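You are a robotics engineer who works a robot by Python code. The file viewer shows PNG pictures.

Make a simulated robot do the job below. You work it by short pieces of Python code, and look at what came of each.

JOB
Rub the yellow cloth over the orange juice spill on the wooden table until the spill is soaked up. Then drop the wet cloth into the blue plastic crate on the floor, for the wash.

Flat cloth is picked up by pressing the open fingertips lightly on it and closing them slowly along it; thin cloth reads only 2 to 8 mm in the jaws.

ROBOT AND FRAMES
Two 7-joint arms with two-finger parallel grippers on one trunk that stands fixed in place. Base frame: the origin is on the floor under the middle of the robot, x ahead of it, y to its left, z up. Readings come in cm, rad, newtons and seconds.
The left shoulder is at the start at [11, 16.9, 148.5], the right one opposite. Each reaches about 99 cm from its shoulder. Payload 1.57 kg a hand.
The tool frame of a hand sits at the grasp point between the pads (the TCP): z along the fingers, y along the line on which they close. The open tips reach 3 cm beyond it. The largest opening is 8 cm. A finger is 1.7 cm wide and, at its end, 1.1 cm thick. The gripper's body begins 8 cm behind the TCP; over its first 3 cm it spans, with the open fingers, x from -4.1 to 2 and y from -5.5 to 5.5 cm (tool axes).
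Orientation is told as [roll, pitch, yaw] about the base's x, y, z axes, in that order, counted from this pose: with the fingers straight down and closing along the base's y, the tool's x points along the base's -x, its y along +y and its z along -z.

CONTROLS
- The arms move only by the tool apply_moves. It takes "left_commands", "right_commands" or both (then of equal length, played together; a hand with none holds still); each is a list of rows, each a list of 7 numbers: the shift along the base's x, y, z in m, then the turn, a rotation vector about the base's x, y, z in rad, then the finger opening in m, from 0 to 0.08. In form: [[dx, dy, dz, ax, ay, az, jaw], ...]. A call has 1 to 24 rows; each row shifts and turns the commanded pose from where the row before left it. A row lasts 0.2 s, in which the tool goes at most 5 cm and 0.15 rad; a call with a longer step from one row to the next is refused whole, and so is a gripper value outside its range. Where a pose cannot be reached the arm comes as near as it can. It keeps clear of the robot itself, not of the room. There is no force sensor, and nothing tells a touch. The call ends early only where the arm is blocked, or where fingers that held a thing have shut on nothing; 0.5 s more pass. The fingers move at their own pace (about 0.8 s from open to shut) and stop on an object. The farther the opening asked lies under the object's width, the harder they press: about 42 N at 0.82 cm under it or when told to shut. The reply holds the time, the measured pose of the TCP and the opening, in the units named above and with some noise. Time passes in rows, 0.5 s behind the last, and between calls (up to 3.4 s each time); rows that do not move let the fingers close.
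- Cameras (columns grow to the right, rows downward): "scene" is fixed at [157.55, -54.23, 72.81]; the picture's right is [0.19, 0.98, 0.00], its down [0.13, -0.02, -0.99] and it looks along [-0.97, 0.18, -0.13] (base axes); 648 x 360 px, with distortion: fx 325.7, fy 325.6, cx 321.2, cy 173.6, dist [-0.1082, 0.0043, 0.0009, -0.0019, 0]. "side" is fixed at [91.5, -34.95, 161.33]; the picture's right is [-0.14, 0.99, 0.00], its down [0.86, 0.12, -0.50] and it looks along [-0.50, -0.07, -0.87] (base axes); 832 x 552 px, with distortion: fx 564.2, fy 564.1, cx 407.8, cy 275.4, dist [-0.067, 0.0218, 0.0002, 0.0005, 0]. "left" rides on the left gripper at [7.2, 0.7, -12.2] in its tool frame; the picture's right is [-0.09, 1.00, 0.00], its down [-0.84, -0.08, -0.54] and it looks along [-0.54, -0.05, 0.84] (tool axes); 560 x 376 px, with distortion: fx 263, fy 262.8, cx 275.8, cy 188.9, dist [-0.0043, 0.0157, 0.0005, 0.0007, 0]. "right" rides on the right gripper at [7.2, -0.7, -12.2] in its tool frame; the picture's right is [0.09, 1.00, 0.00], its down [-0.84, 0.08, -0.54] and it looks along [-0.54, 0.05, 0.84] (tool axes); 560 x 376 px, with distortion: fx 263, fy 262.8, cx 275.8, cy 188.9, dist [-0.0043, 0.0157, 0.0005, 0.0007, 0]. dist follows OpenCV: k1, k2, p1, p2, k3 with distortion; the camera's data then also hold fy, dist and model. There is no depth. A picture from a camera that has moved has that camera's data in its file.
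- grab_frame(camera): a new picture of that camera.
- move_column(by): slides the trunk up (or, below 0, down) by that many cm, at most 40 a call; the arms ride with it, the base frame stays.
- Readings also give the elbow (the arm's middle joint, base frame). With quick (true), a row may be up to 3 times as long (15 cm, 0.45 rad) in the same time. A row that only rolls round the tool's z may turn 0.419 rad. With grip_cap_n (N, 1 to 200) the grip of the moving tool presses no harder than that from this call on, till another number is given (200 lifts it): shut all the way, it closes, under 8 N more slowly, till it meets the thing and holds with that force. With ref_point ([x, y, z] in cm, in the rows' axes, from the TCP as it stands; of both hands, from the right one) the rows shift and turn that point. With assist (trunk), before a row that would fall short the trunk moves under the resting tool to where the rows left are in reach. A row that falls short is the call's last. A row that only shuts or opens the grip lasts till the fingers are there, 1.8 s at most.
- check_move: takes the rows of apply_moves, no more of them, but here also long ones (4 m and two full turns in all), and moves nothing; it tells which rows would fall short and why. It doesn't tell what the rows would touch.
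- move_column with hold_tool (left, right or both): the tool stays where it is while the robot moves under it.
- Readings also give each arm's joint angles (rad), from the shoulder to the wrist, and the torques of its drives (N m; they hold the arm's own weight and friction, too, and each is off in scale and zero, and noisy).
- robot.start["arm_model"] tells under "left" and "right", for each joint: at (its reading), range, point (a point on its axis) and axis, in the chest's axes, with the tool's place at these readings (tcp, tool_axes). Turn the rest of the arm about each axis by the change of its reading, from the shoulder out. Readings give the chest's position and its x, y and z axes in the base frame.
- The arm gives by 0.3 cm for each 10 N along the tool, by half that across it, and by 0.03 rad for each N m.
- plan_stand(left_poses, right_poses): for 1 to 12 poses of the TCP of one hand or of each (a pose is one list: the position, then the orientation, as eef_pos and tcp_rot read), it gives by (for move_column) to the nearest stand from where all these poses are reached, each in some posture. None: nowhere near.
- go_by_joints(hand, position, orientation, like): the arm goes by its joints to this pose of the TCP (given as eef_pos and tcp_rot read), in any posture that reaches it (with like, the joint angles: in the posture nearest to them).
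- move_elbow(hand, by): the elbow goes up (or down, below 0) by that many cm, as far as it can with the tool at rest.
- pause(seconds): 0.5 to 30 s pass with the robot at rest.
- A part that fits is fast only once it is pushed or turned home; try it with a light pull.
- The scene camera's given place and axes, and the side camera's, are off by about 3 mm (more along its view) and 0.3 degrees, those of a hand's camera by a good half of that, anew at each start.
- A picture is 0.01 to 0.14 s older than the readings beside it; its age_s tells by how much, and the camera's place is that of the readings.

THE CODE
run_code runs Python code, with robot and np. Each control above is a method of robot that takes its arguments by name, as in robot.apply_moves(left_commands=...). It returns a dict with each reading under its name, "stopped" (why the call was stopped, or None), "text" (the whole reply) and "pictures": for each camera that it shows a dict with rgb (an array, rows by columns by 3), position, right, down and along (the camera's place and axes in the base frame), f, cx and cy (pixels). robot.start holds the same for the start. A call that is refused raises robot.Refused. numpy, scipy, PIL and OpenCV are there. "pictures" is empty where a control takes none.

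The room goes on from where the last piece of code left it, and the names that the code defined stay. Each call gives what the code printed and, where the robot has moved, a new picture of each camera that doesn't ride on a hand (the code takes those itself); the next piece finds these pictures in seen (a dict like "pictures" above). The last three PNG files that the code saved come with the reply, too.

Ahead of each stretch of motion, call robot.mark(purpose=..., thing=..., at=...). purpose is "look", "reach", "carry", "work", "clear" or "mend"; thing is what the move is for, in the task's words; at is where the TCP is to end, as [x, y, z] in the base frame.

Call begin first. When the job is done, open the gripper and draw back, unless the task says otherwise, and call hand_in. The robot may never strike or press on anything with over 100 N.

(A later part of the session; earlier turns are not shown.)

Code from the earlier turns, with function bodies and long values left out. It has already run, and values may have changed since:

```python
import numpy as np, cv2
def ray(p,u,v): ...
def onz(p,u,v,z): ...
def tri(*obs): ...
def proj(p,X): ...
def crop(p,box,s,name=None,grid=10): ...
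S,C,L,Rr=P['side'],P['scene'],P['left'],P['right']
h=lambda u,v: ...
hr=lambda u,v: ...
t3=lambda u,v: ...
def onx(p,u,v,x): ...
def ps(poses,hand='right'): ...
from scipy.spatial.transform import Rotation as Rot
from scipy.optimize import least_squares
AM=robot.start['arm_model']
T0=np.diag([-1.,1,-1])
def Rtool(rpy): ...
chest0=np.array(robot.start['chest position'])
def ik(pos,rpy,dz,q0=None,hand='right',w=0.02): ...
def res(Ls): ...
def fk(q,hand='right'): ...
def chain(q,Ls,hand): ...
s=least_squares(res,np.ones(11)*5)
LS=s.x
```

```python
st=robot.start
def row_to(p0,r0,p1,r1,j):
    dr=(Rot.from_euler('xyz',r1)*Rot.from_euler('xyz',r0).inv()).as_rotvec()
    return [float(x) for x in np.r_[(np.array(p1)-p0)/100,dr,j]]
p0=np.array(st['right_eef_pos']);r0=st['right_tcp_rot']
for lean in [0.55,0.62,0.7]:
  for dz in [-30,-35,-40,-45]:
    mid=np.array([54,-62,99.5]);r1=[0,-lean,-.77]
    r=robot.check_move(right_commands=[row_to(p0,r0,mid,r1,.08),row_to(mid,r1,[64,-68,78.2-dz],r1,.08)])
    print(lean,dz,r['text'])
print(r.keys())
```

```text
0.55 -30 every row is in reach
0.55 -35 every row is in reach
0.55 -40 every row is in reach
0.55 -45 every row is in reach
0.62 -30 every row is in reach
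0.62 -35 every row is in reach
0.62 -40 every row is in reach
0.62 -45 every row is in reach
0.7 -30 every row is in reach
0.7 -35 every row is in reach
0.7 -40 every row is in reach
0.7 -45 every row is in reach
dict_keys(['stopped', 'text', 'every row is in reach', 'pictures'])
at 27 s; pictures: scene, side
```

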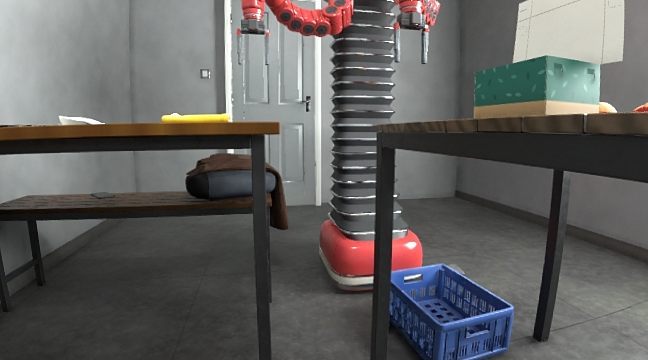

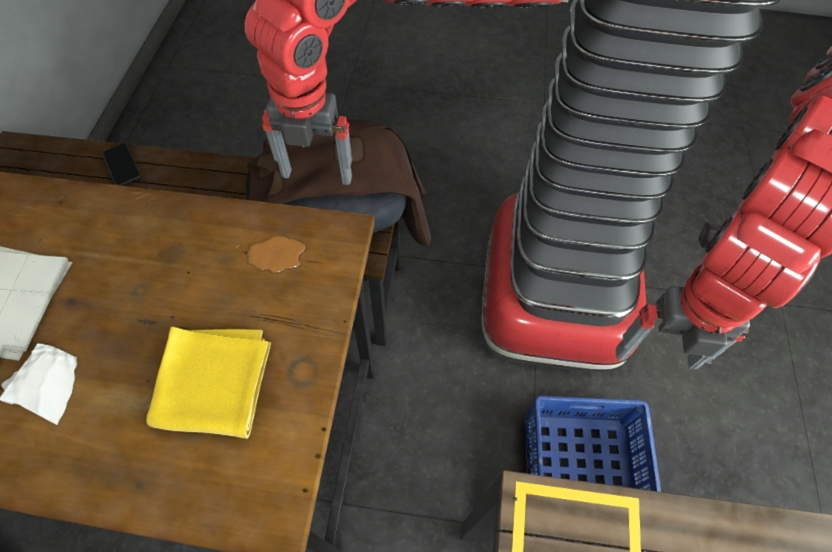

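```python
def sim(way,q,hand='right',n=6):
    for (pa,ra,da),(pb,rb,db) in zip(way[:-1],way[1:]):
        worst=0
        for s in np.linspace(0,1,n+1)[1:]:
            p=np.array(pa)*(1-s)+np.array(pb)*s;r=np.array(ra)*(1-s)+np.array(rb)*s;d=da*(1-s)+db*s
            q,e=ik(p,r,d,q,hand,w=0.3);worst=max(worst,e)
        pts=chain(q,LS,hand)[2]+chest0+[0,0,d]
        print(pb,db,'err',round(worst,2),q.round(2),'low',pts[pts[:,2].argmin()].round(0),'elbow',pts[9].round(0),'wrist',pts[13].round(0))
    return q
RG=[0,-.6,-.77]
way=[(p0,r0,0),([57,-62,96],RG,0),([57,-62,96],RG,-32),([64,-68,78.4],RG,-32),([60,-67,84],RG,-32),([40,-65,78.6],RG,-32),([36,-65,78.6],RG,-32),([41,-62,98],[0,-.4,-.77],-32),([52,-35,96],[0,-.2,-.3],-32),([53,8,75],[0,0,0.3],-32),([53,8,50],[0,0,0.3],-32)]
q=sim(way,np.array(AM['right']['at']))
```

```text
[57, -62, 96] 0 err 0.0 [-0.06  0.22  0.57  0.16  0.79 -0.36  0.02] low [ 51. -56. 109.] elbow [ 33. -39. 117.] wrist [ 48. -54. 114.]
[57, -62, 96] -32 err 0.0 [ 0.14  0.45  0.53  0.29  0.42 -0.66 -0.06] low [ 30. -28.  97.] elbow [ 37. -41. 104.] wrist [ 48. -54. 114.]
[64, -68, 78.4] -32 err 0.0 [ 0.32  0.48  0.31  0.07  0.17 -0.39 -0.16] low [ 58. -62.  91.] elbow [ 42. -43.  98.] wrist [ 55. -60.  96.]
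[60, -67, 84] -32 err 0.0 [ 0.24  0.42  0.42  0.2   0.35 -0.52 -0.13] low [ 32. -34.  95.] elbow [ 38. -43.  98.] wrist [ 51. -59. 102.]
[40, -65, 78.6] -32 err 0.0 [ 0.83  0.21  0.55  0.46  1.16 -0.57  0.2 ] low [ 12. -36.  86.] elbow [ 15. -46.  90.] wrist [ 31. -57.  96.]
[36, -65, 78.6] -32 err 0.0 [ 0.97  0.2   0.56  0.49  1.25 -0.57  0.19] low [  9. -36.  86.] elbow [ 11. -46.  90.] wrist [ 27. -57.  96.]
[41, -62, 98] -32 err 7.58 [ 0.79  0.34  0.63  0.46  1.46 -0.68  0.31] low [ 16. -35.  92.] elbow [ 16. -48. 102.] wrist [ 31. -54. 112.]
[52, -35, 96] -32 err 9.95 [ 0.58  0.36  0.63  0.58  2.02 -0.68  0.79] low [ 20. -33.  93.] elbow [ 24. -43. 104.] wrist [ 39. -34. 111.]
[53, 8, 75] -32 err 8.64 [-1.02  0.21  0.63  0.36  1.2  -0.68  0.6 ] low [52.  7. 87.] elbow [40. -9. 91.] wrist [52.  6. 93.]
[53, 8, 50] -32 err 2.41 [-1.26  0.22  0.45  0.15  0.68 -0.5   0.25] low [53.  8. 66.] elbow [37. -2. 81.] wrist [53.  8. 72.]
at 27 s; pictures: none, as the robot has not moved
```

```python
from scipy.spatial.transform import Slerp
cmd={'right':[np.array(st['right_eef_pos']),np.zeros(3)],'left':[np.array(st['left_eef_pos']),np.zeros(3)]}
def rows_from(poses,hand='right'):
    p,r=cmd[hand];out=[]
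    for P1,R1,j in poses:
        out.append(row_to(p,r,P1,R1,j));p=np.array(P1,float);r=np.array(R1,float)
    return out
def line(p1,r1,j,n,hand='right',ease=True):
    p,r=cmd[hand];sl=Slerp([0,1],Rot.from_euler('xyz',[r,r1]))
    t=np.linspace(0,1,n+1)[1:];s=(0.4*t+0.6*(3*t**2-2*t**3)) if ease else t
    return [(p+(np.array(p1)-p)*a,sl(min(a,1)).as_euler('xyz'),j) for a in s]
def show(r,hand='right'):
    print('stopped',r['stopped'],'| pos',r[hand+'_eef_pos'],'rot',r[hand+'_tcp_rot'],'w',r[hand+'_grip_width'],'\n q',r[hand+'_joint angles'],'tau',r[hand+'_joint torques'],'elbow',r[hand+'_elbow'],'chest',r['chest position'])
def go(poses,**kw):
    r=robot.apply_moves(right_commands=rows_from(poses),**kw)
    cmd['right']=[np.array(poses[-1][0],float),np.array(poses[-1][1],float)]
    show(r);return r
def pic(c): return robot.grab_frame(camera=c)['pictures'][c]
po=line([58,-62.8,94],RG,.08,8)
ck=robot.check_move(right_commands=rows_from(po+[([58,-62.8,94+31],RG,.08)]));print(ck['text'])
if 'every row' in ck['text']:
    robot.mark(purpose='reach',thing='yellow cloth',at=[64,-68,78.6])
    r=go(po);print(r['text'])
    if r['stopped'] is None:
        r=robot.move_column(by=-31,hold_tool='right');print(r['text'])
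    H1=pic('right');crop(H1,(0,0,560,376),2,'h.png',grid=20)
```

```text
every row is in reach
Traceback (most recent call last):
  File "code12", line 24, in <module>
    r=go(po);print(r['text'])
  File "code12", line 16, in go
    r=robot.apply_moves(right_commands=rows_from(poses),**kw)
Refused: row 4 steps farther than a row can; nothing moved
at 28 s; pictures: scene, side
```

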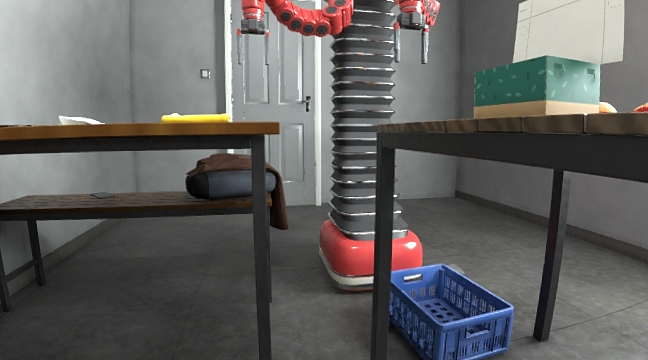

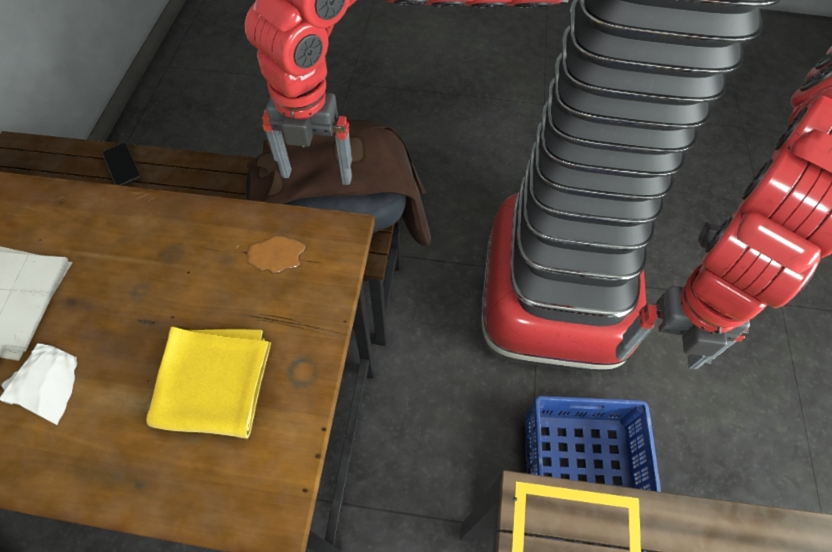

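```python
po=line([58,-62.8,94],RG,.08,10)
robot.mark(purpose='reach',thing='yellow cloth',at=[64,-68,78.6])
r=go(po);print(r['text'])
if r['stopped'] is None:
    r=robot.move_column(by=-31,hold_tool='right');print(r['text'])
H1=pic('right');_=crop(H1,(0,0,560,376),2,'h.png',grid=20)
```

```text
stopped None | pos [58.07, -63.01, 94.13] rot [-0.001, -0.601, -0.769] w 8.0 
 q [0.112, 0.25, 0.461, 0.176, 0.623, -0.358, 0.005] tau [-0.74, 12.52, 6.38, 2.9, 0.2, 0.6, 0.0] elbow [33.76, -39.33, 115.68] chest [0.45, -0.11, 139.97]
t: 30.4
left_eef_pos: [60.9, -7.28, 97.82]
left_tcp_rot: [0.003, 0.001, -0.002]
left_grip_width: 8.0
left_joint angles: [0.194, 0.353, -0.461, 0.159, -0.421, -0.618, 0.538]
left_joint torques: [-1.29, 10.12, -2.98, 2.59, 0.26, 0.08, 0.21]
left_elbow: [43.58, 2.84, 123.05]
right_eef_pos: [58.07, -63.01, 94.13]
right_tcp_rot: [-0.001, -0.601, -0.769]
right_grip_width: 8.0
right_joint angles: [0.112, 0.25, 0.461, 0.176, 0.623, -0.358, 0.005]
right_joint torques: [-0.74, 12.52, 6.38, 2.9, 0.2, 0.6, 0.0]
right_elbow: [33.76, -39.33, 115.68]
right joints allow a turn about the tool's z of: [4.538, -2.967]
trunk travel left (down, up): [-79.9, 9.1]
chest position: [0.45, -0.11, 139.97]
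chest axes: [[1.0, 0.0, -0.0028], [0.0, 1.0, 0.0013], [0.0028, -0.0013, 1.0]]
t: 35.7
left_eef_pos: [60.79, -7.15, 66.65]
left_tcp_rot: [0.003, 0.001, -0.002]
left_grip_width: 8.0
left_joint angles: [0.188, 0.353, -0.456, 0.159, -0.417, -0.616, 0.536]
left_joint torques: [-0.68, 11.04, -3.08, 2.89, 0.1, 0.21, 0.11]
left_elbow: [43.96, 2.87, 92.16]
right_eef_pos: [58.05, -62.9, 94.17]
right_tcp_rot: [-0.001, -0.599, -0.767]
right_grip_width: 8.0
right_joint angles: [0.14, 0.44, 0.52, 0.271, 0.422, -0.632, -0.066]
right_joint torques: [0.1, 12.12, 2.17, 3.03, 0.16, 0.82, -0.06]
right_elbow: [37.53, -41.02, 103.33]
trunk travel left (down, up): [-48.9, 40.1]
chest position: [0.31, -0.16, 109.06]
chest axes: [[1.0, 0.0, -0.003], [0.0, 1.0, 0.0014], [0.003, -0.0014, 1.0]]
at 36 s; pictures: scene, side, h.png
```

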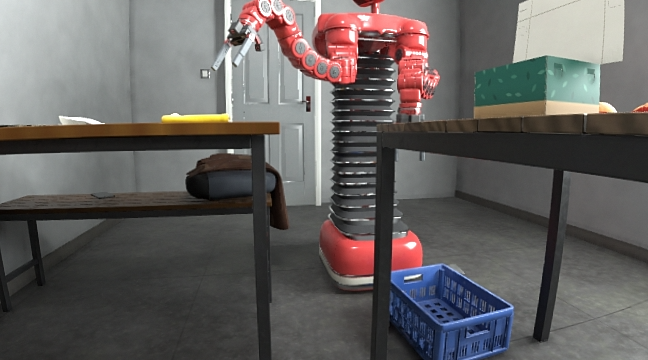

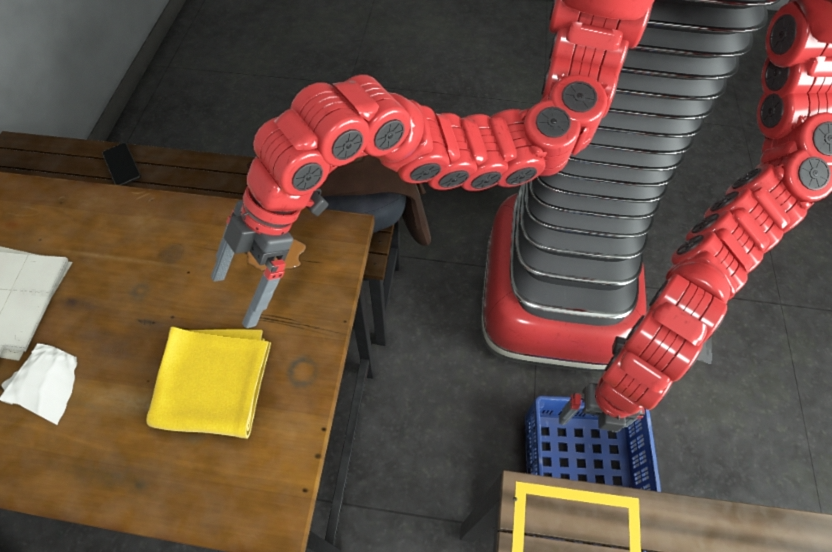

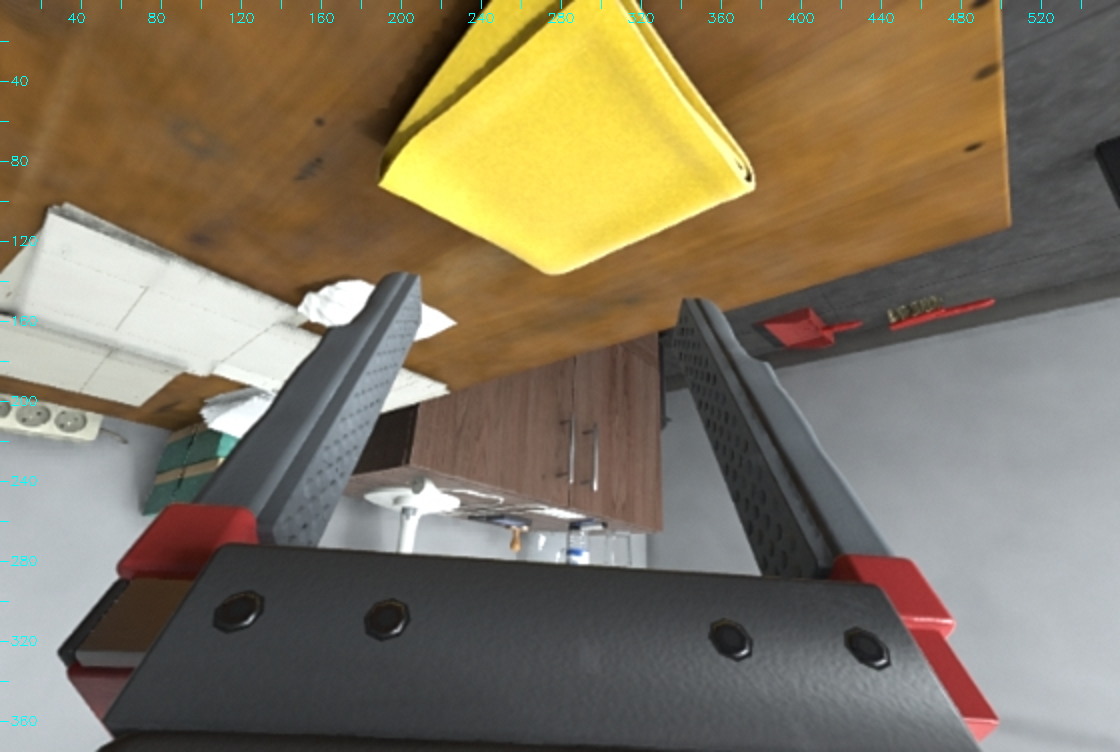

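```python
print('dot2',tri((S,*h(344,633)),(Rr,*hr(228,1105)),(H1,*h(319,121))))
print('nail',tri((S,*h(610,981)),(H1,*h(974,146))))
print('corner',tri((S,171,326),(H1,*h(380,184))))
po=line([64.2,-68.2,80.6],RG,.08,7)
ck=robot.check_move(right_commands=rows_from(po+[([64.2,-68.2,78],RG,.08)]));print(ck['text'])
if 'every row' in ck['text']:
    r=go(po)
    r=go(line([64.2,-68.2,78.7],RG,.08,4))
    H2=pic('right');_=crop(H2,(0,0,560,376),2,'h.png',grid=20)
    _=crop(pic('scene'),(140,70,300,145),8,'b.png');_=crop(pic('side'),(130,280,300,460),5,'a.png')
```

```text
dot2 (array([ 56.07, -80.81,  74.78]), [0.38, 0.13, 0.26])
nail (array([ 80.14, -51.65,  74.99]), [0.19, 0.19])
corner (array([ 59.32, -78.39,  78.5 ]), [0.34, 0.34])
every row is in reach
stopped None | pos [64.28, -68.39, 80.76] rot [-0.001, -0.6, -0.768] w 8.0 
 q [0.312, 0.499, 0.314, 0.063, 0.143, -0.387, -0.173] tau [-0.65, 15.93, 0.72, 3.61, 0.36, 0.76, -0.05] elbow [41.74, -43.13, 100.94] chest [0.32, -0.17, 109.07]
stopped None | pos [64.2, -68.3, 79.17] rot [-0.004, -0.604, -0.768] w 8.0 
 q [0.319, 0.492, 0.309, 0.054, 0.152, -0.372, -0.175] tau [0.32, 9.04, 0.42, -1.54, 0.14, -0.76, -0.02] elbow [41.7, -42.91, 100.01] chest [0.27, -0.12, 109.08]
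at 39 s; pictures: scene, side, h.png, b.png, a.png
```

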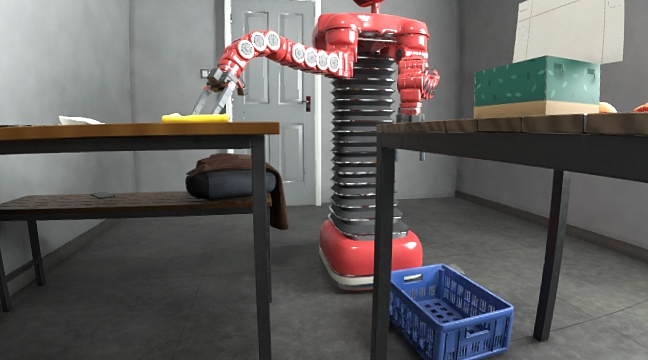

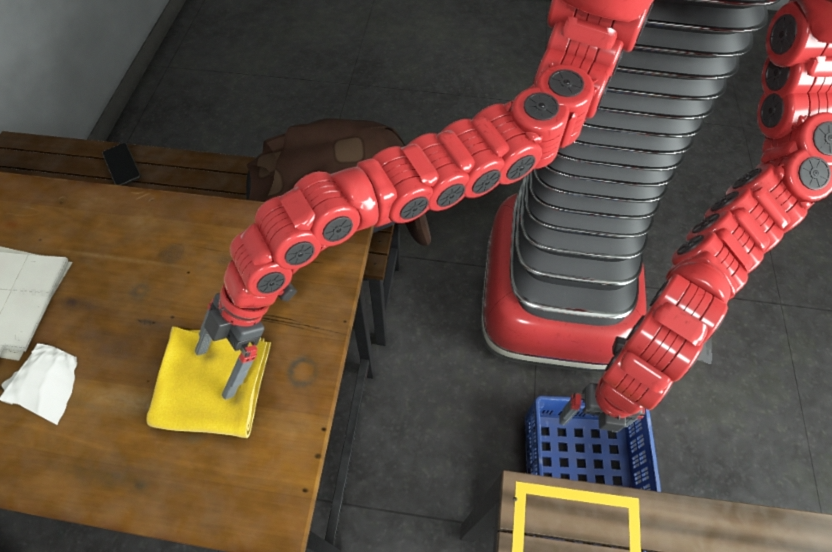

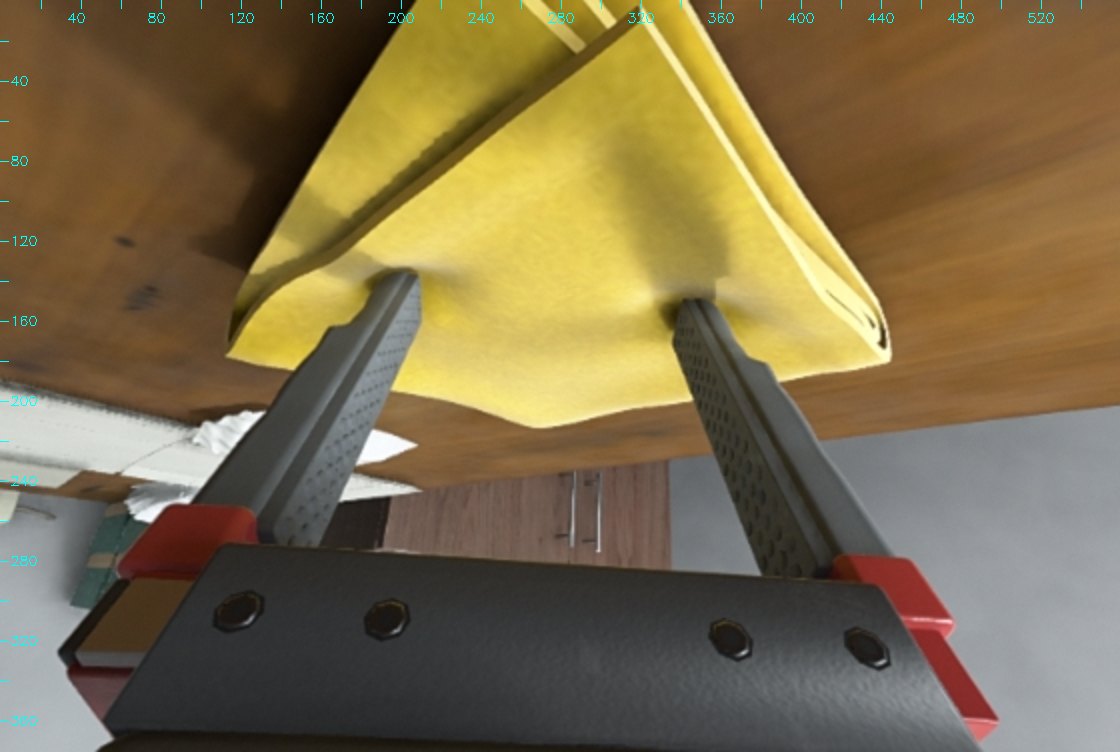

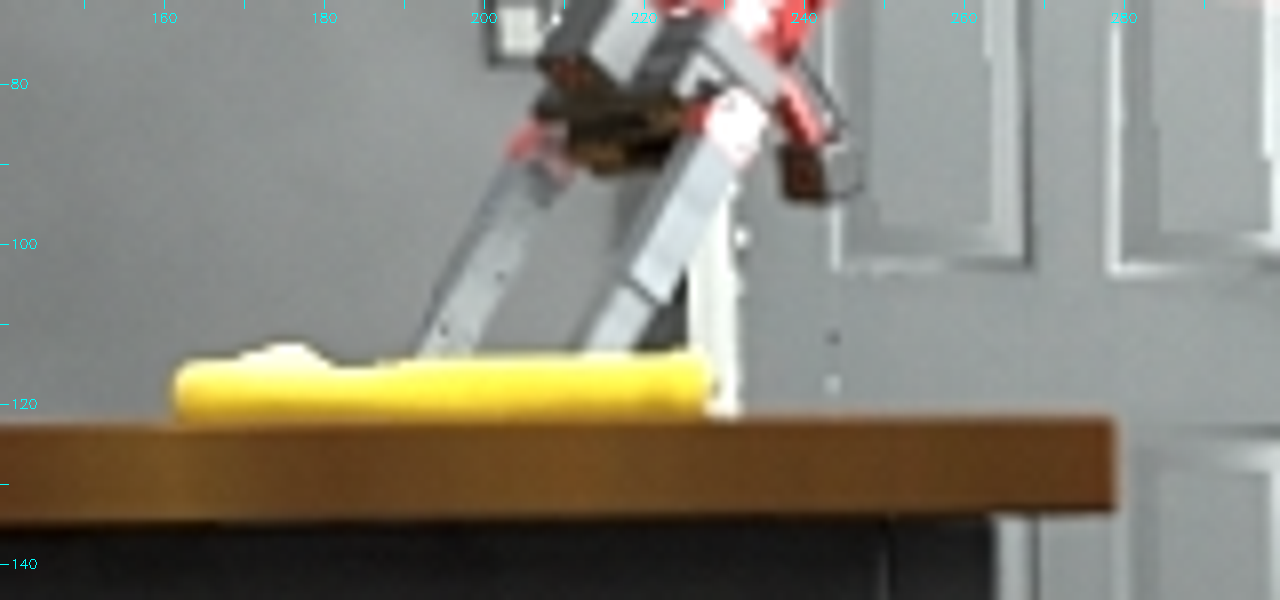

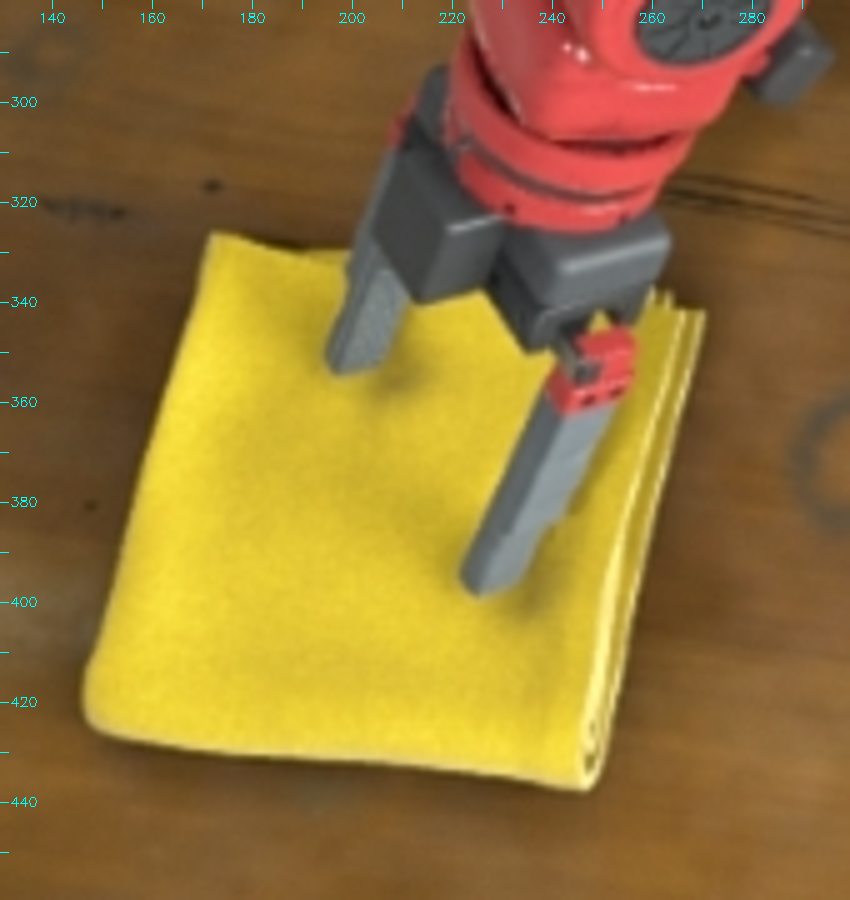

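```python
robot.mark(purpose='reach',thing='yellow cloth',at=[64.2,-68.2,78.7])
po=[([64.2,-68.2,78.7],RG,float(j)) for j in np.linspace(.08,0,15)[1:]]
r=go(po)
H3=pic('right');_=crop(H3,(0,0,560,376),2,'h.png',grid=20)
_=crop(pic('scene'),(140,70,300,145),8,'b.png');_=crop(pic('side'),(130,280,300,460),5,'a.png')
```

```text
stopped None | pos [64.21, -68.32, 79.17] rot [0.0, -0.606, -0.777] w 1.17 
 q [0.314, 0.494, 0.312, 0.052, 0.154, -0.37, -0.173] tau [-0.69, 7.68, 0.25, -4.23, 0.2, -2.19, -0.08] elbow [41.81, -42.47, 99.92] chest [0.29, -0.13, 109.07]
at 45 s; pictures: scene, side, h.png, b.png, a.png
```

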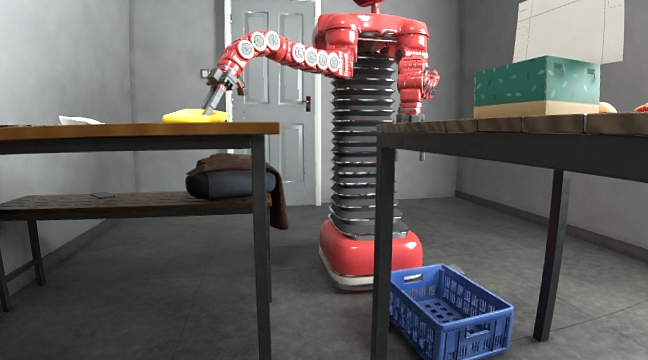

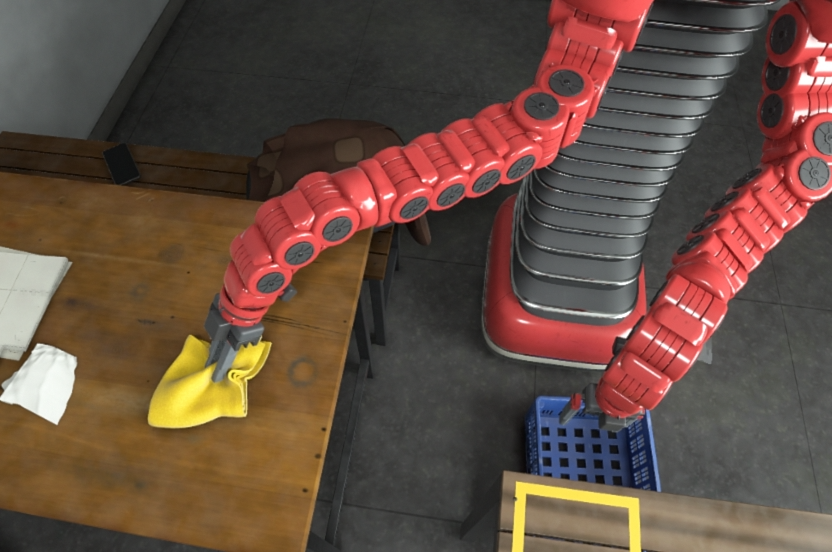

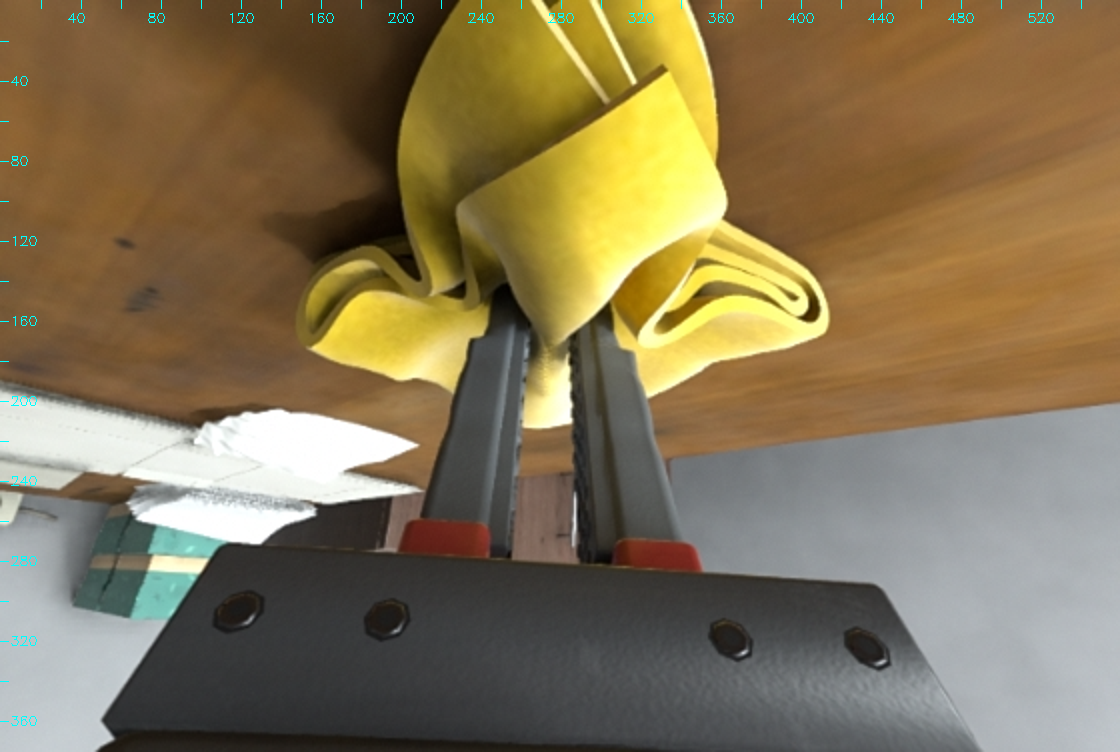

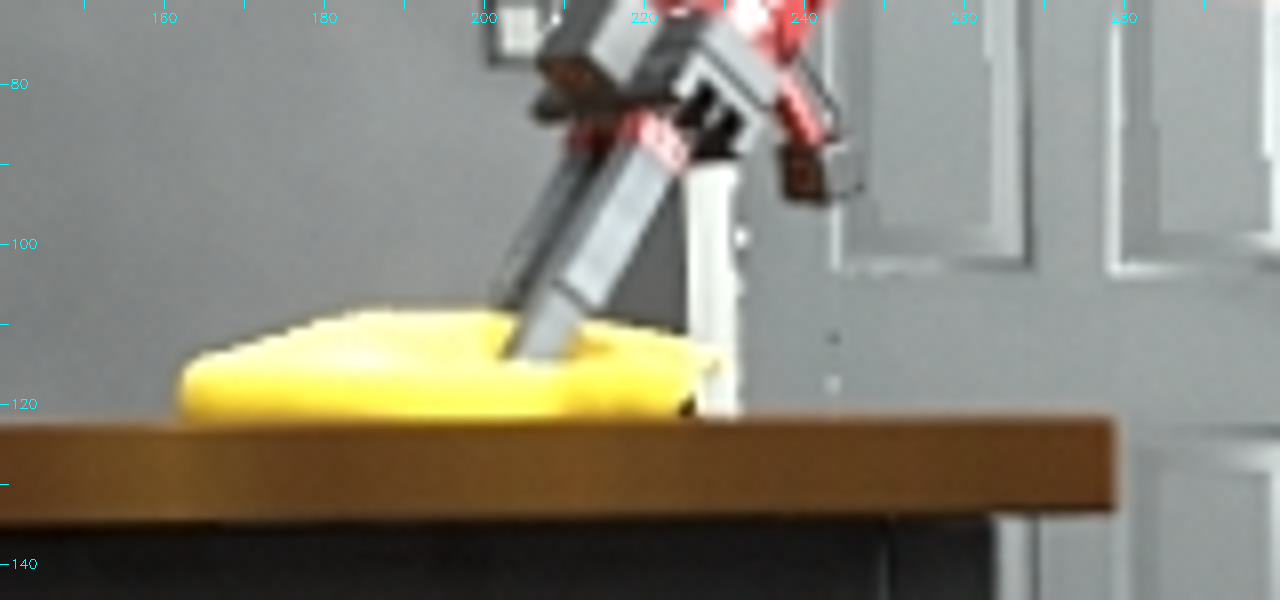

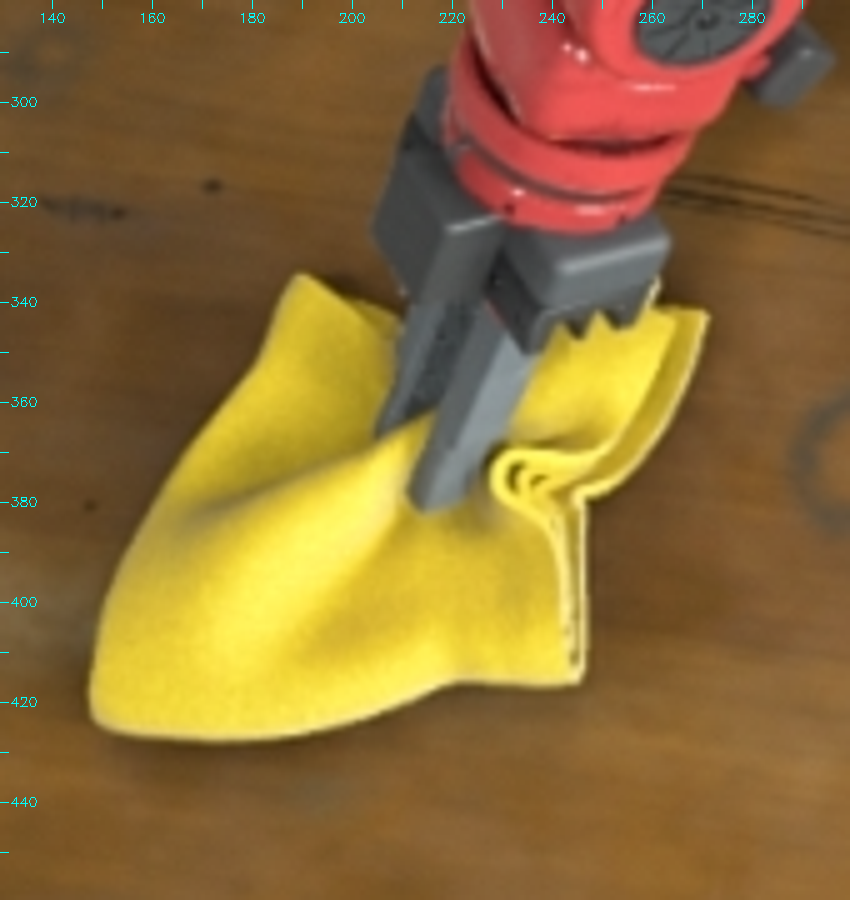

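```python
from scipy.interpolate import CubicSpline, PchipInterpolator
def curve(ways,n,j,hand='right',ease=0.6):
    W=np.array([np.r_[cmd[hand][0],cmd[hand][1]]]+[np.r_[p,r] for p,r in ways],float)
    d=np.r_[0,np.cumsum(np.linalg.norm(np.diff(W[:,:3],axis=0),axis=1))];d/=d[-1]
    f=PchipInterpolator(d,W);t=np.linspace(0,1,n+1)[1:];s=(1-ease)*t+ease*(3*t**2-2*t**3)
    return [(w[:3],w[3:],j) for w in f(s)]
po=curve([([62.5,-68,83],RG),([56,-67,85],RG),([48,-65.8,83.5],RG)],11,0.)
ext=[([46,-65.6,78.9],RG,0.),([40.4,-71.5,78.9],RG,0.),([35.5,-65.6,78.9],RG,0.),([36.5,-61,78.9],RG,0.),([40.4,-59.8,78.9],RG,0.)]
ck=robot.check_move(right_commands=rows_from(po+ext));print(ck['text'])
if 'every row' in ck['text']:
    robot.mark(purpose='carry',thing='yellow cloth to the orange juice spill',at=[45.5,-65.6,79])
    r=go(po)
    H4=pic('right');_=crop(H4,(0,0,560,376),2,'h.png',grid=20)
    _=crop(pic('scene'),(160,60,320,145),8,'b.png');_=crop(pic('side'),(130,180,380,400),4,'a.png')
```

```text
every row is in reach
stopped None | pos [47.97, -65.97, 83.49] rot [0.004, -0.598, -0.776] w 1.19 
 q [0.565, 0.279, 0.522, 0.389, 0.923, -0.602, 0.133] tau [0.26, 13.29, 3.87, 1.34, 0.05, 0.68, -0.04] elbow [23.77, -46.61, 94.1] chest [0.27, -0.17, 109.01]
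at 48 s; pictures: scene, side, h.png, b.png, a.png
```

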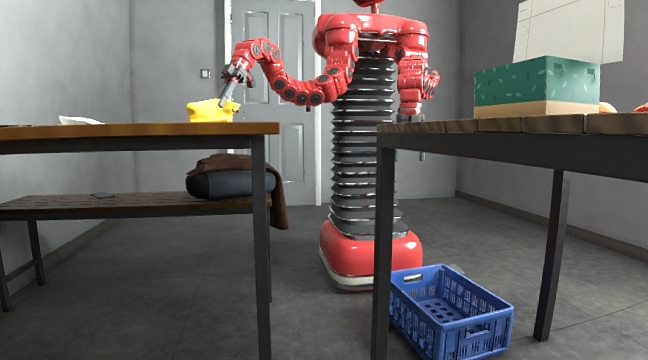

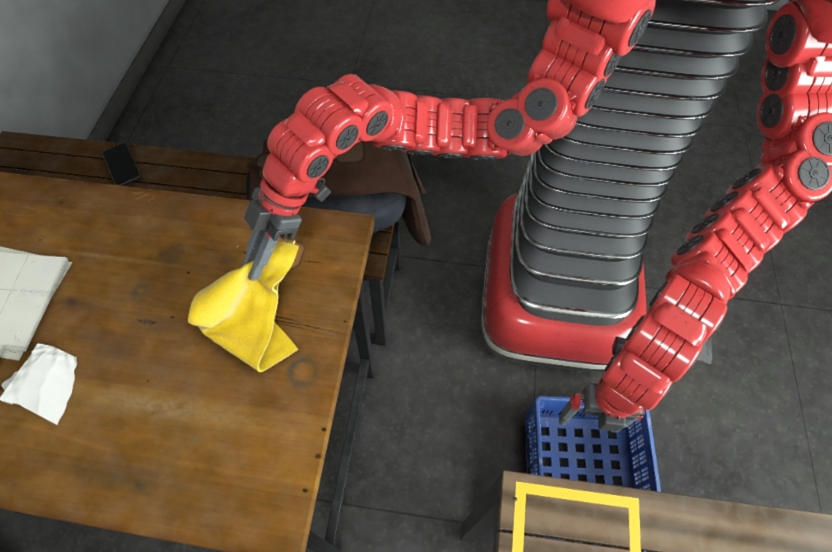

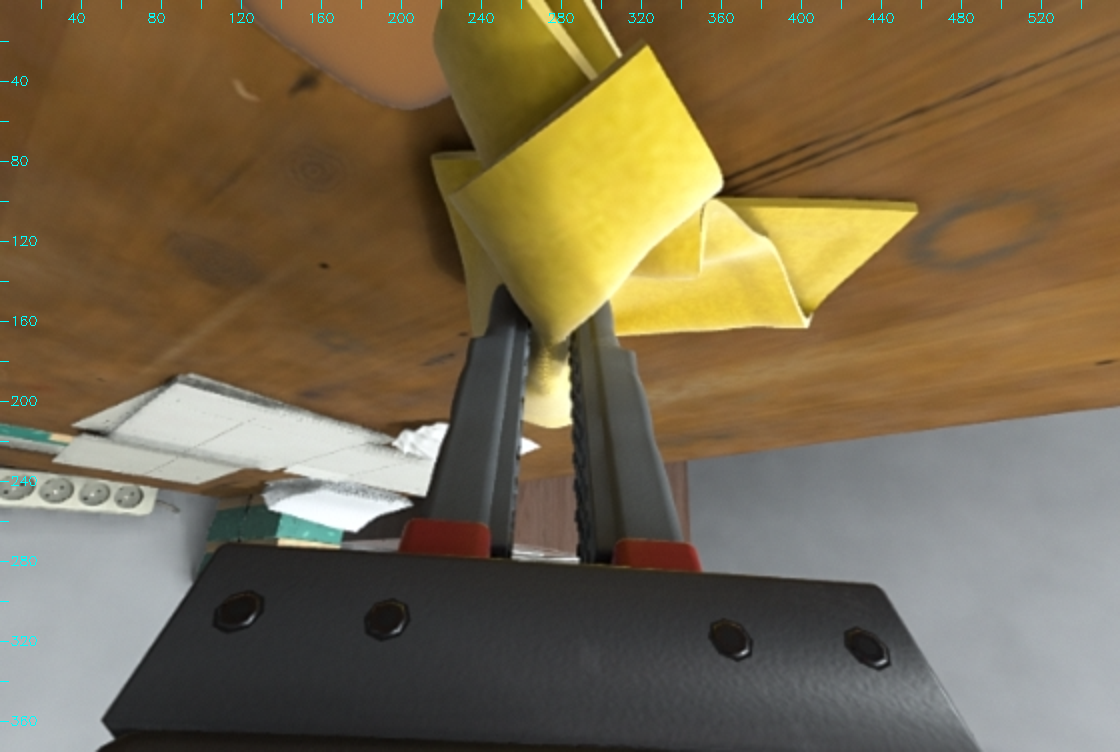

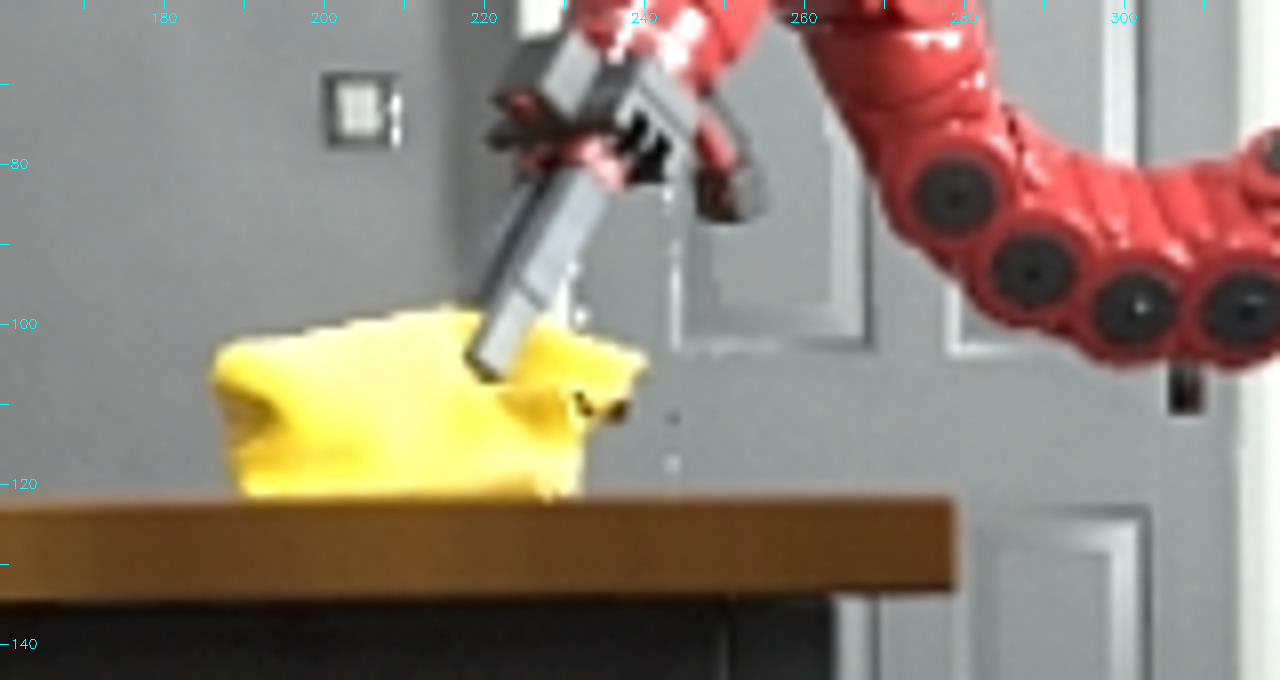

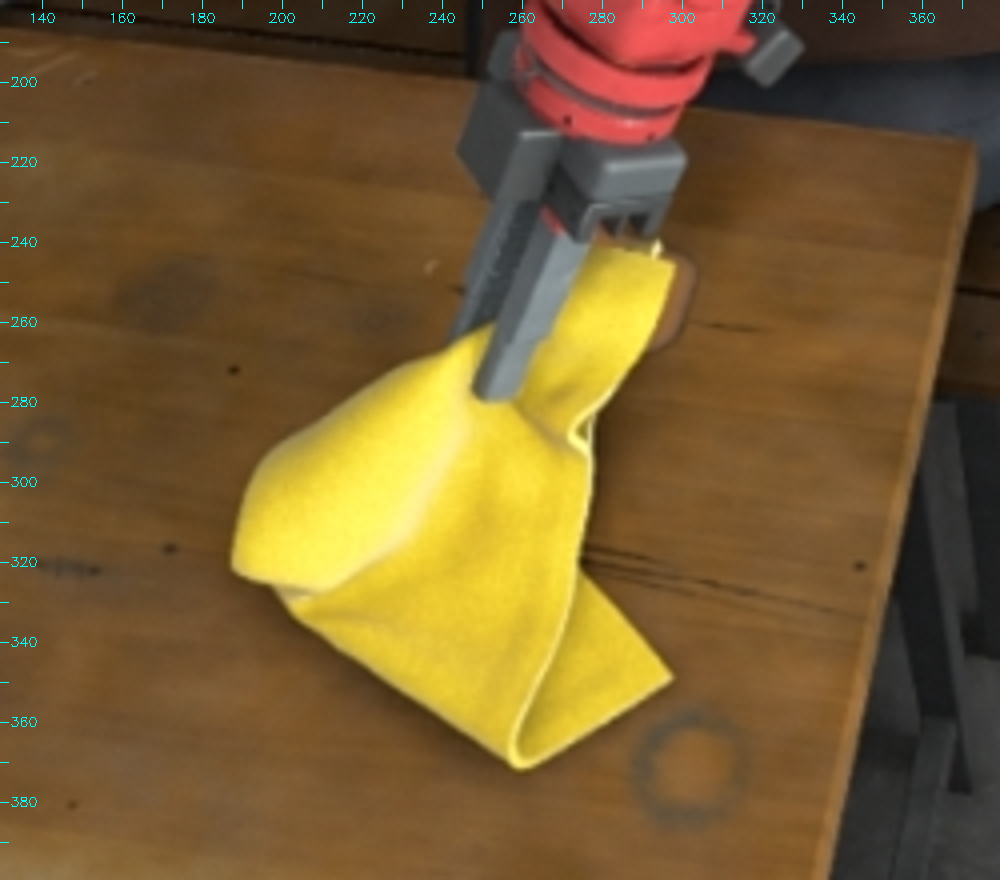

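```python
robot.mark(purpose='work',thing='orange juice spill',at=[44,-65.6,79.0])
r=go(curve([([45,-65.6,81],RG),([44,-65.6,79.0],RG)],7,0.))
H5=pic('right');_=crop(H5,(0,0,560,376),2,'h.png',grid=20)
_=crop(pic('scene'),(160,60,360,145),7,'b.png');_=crop(pic('side'),(130,180,380,400),4,'a.png')
```

```text
stopped None | pos [43.98, -65.67, 79.7] rot [0.006, -0.606, -0.776] w 1.19 
 q [0.703, 0.223, 0.529, 0.428, 1.035, -0.569, 0.176] tau [0.75, -1.44, 2.96, -6.06, 0.08, -5.35, -0.04] elbow [18.94, -46.17, 91.38] chest [0.28, -0.11, 109.08]
at 50 s; pictures: scene, side, h.png, b.png, a.png
```

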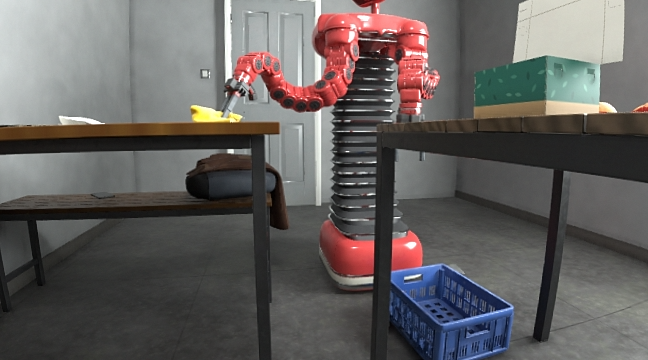

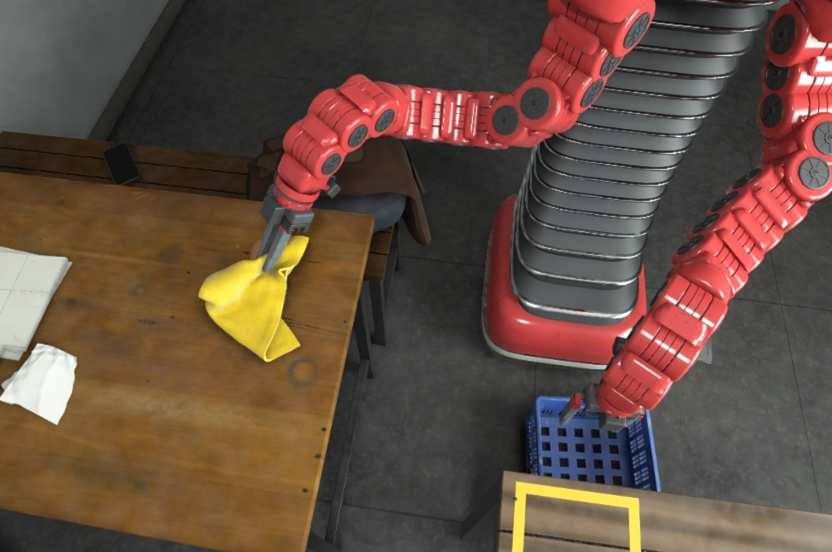

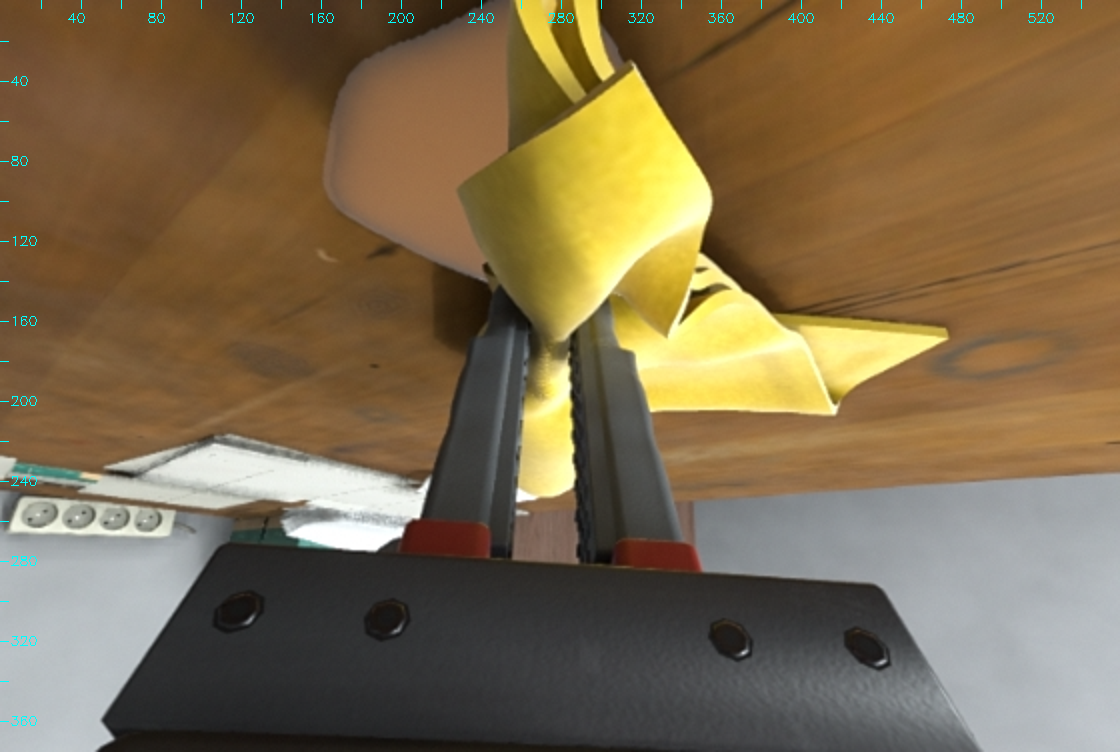

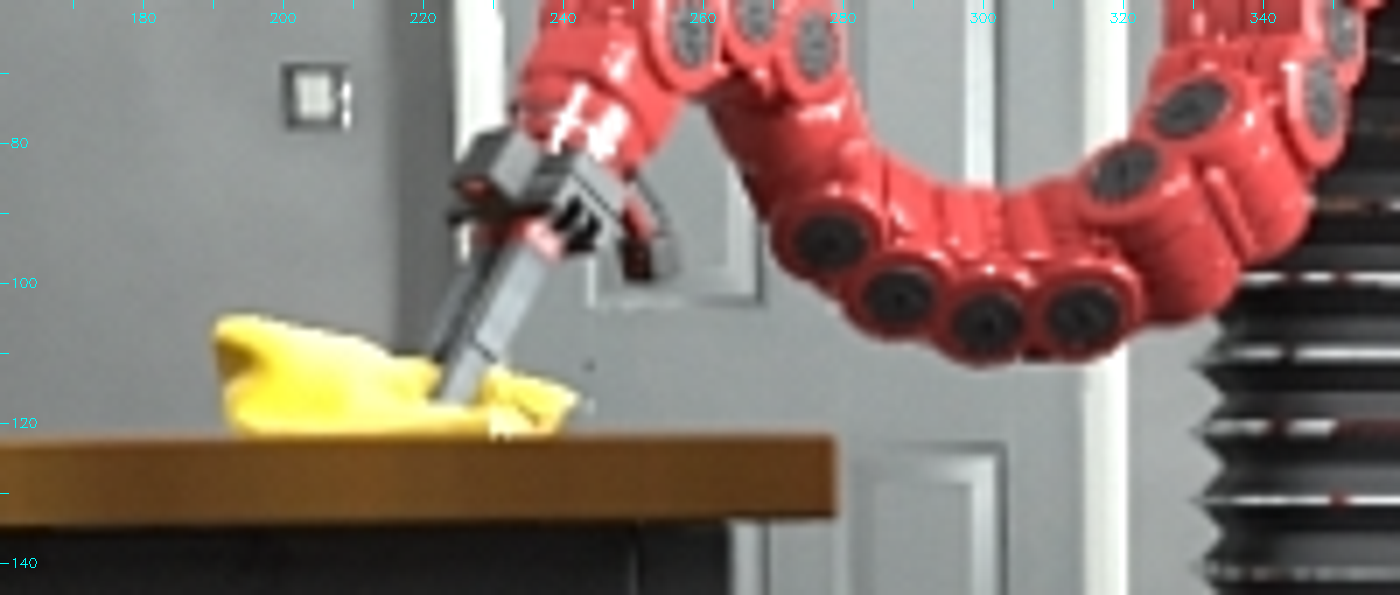

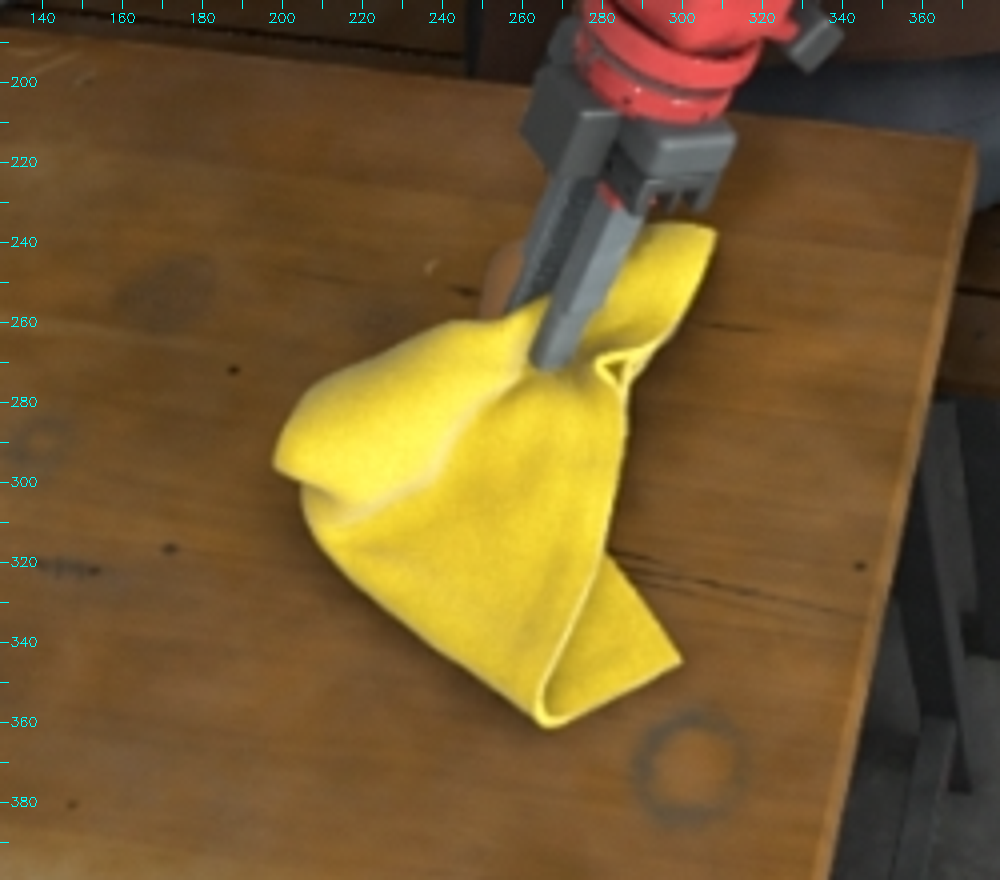

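```python
print([onz(H5,*uv,75).round(1) for uv in [(162,100),(172,42),(240,5),(240,138)]])
def circ(th0,th1,n,c0,c1,r0,r1,z):
    out=[]
    for s in np.linspace(0,1,n+1)[1:]:
        th=th0+(th1-th0)*s;c=np.array(c0)*(1-s)+np.array(c1)*s;rr=np.array(r0)*(1-s)+np.array(r1)*s
        out.append((np.r_[c+rr*[np.cos(th),np.sin(th)],z],RG,0.))
    return out
def look():
    H=pic('right');crop(H,(0,0,560,376),2,'h.png',grid=20)
    crop(pic('scene'),(160,60,360,145),7,'b.png');Sx=pic('side');crop(Sx,(150,160,400,380),4,'a.png');return H,Sx
po=circ(0,3*np.pi,24,[39.7,-65.6],[39.7,-65.6],[4.3,5.2],[4.3,5.2],79.4)
ck=robot.check_move(right_commands=rows_from(po));print(ck['text'])
if 'every row' in ck['text']:
    robot.mark(purpose='work',thing='orange juice spill',at=[float(v) for v in po[-1][0]])
    r=go(po);H6,S6=look()
```

```text
[array([ 39.1, -70.7,  75. ]), array([ 37.4, -66.6,  75. ]), array([ 38.2, -63. ,  75. ]), array([ 44.6, -69.9,  75. ])]
every row is in reach
stopped None | pos [35.08, -65.25, 79.92] rot [0.002, -0.6, -0.768] w 1.18 
 q [1.028, 0.206, 0.524, 0.492, 1.234, -0.581, 0.166] tau [0.65, 9.26, 3.35, -2.13, -0.5, -0.65, 0.01] elbow [10.44, -46.08, 91.1] chest [0.13, -0.13, 109.03]
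at 55 s; pictures: scene, side, h.png, b.png, a.png
```

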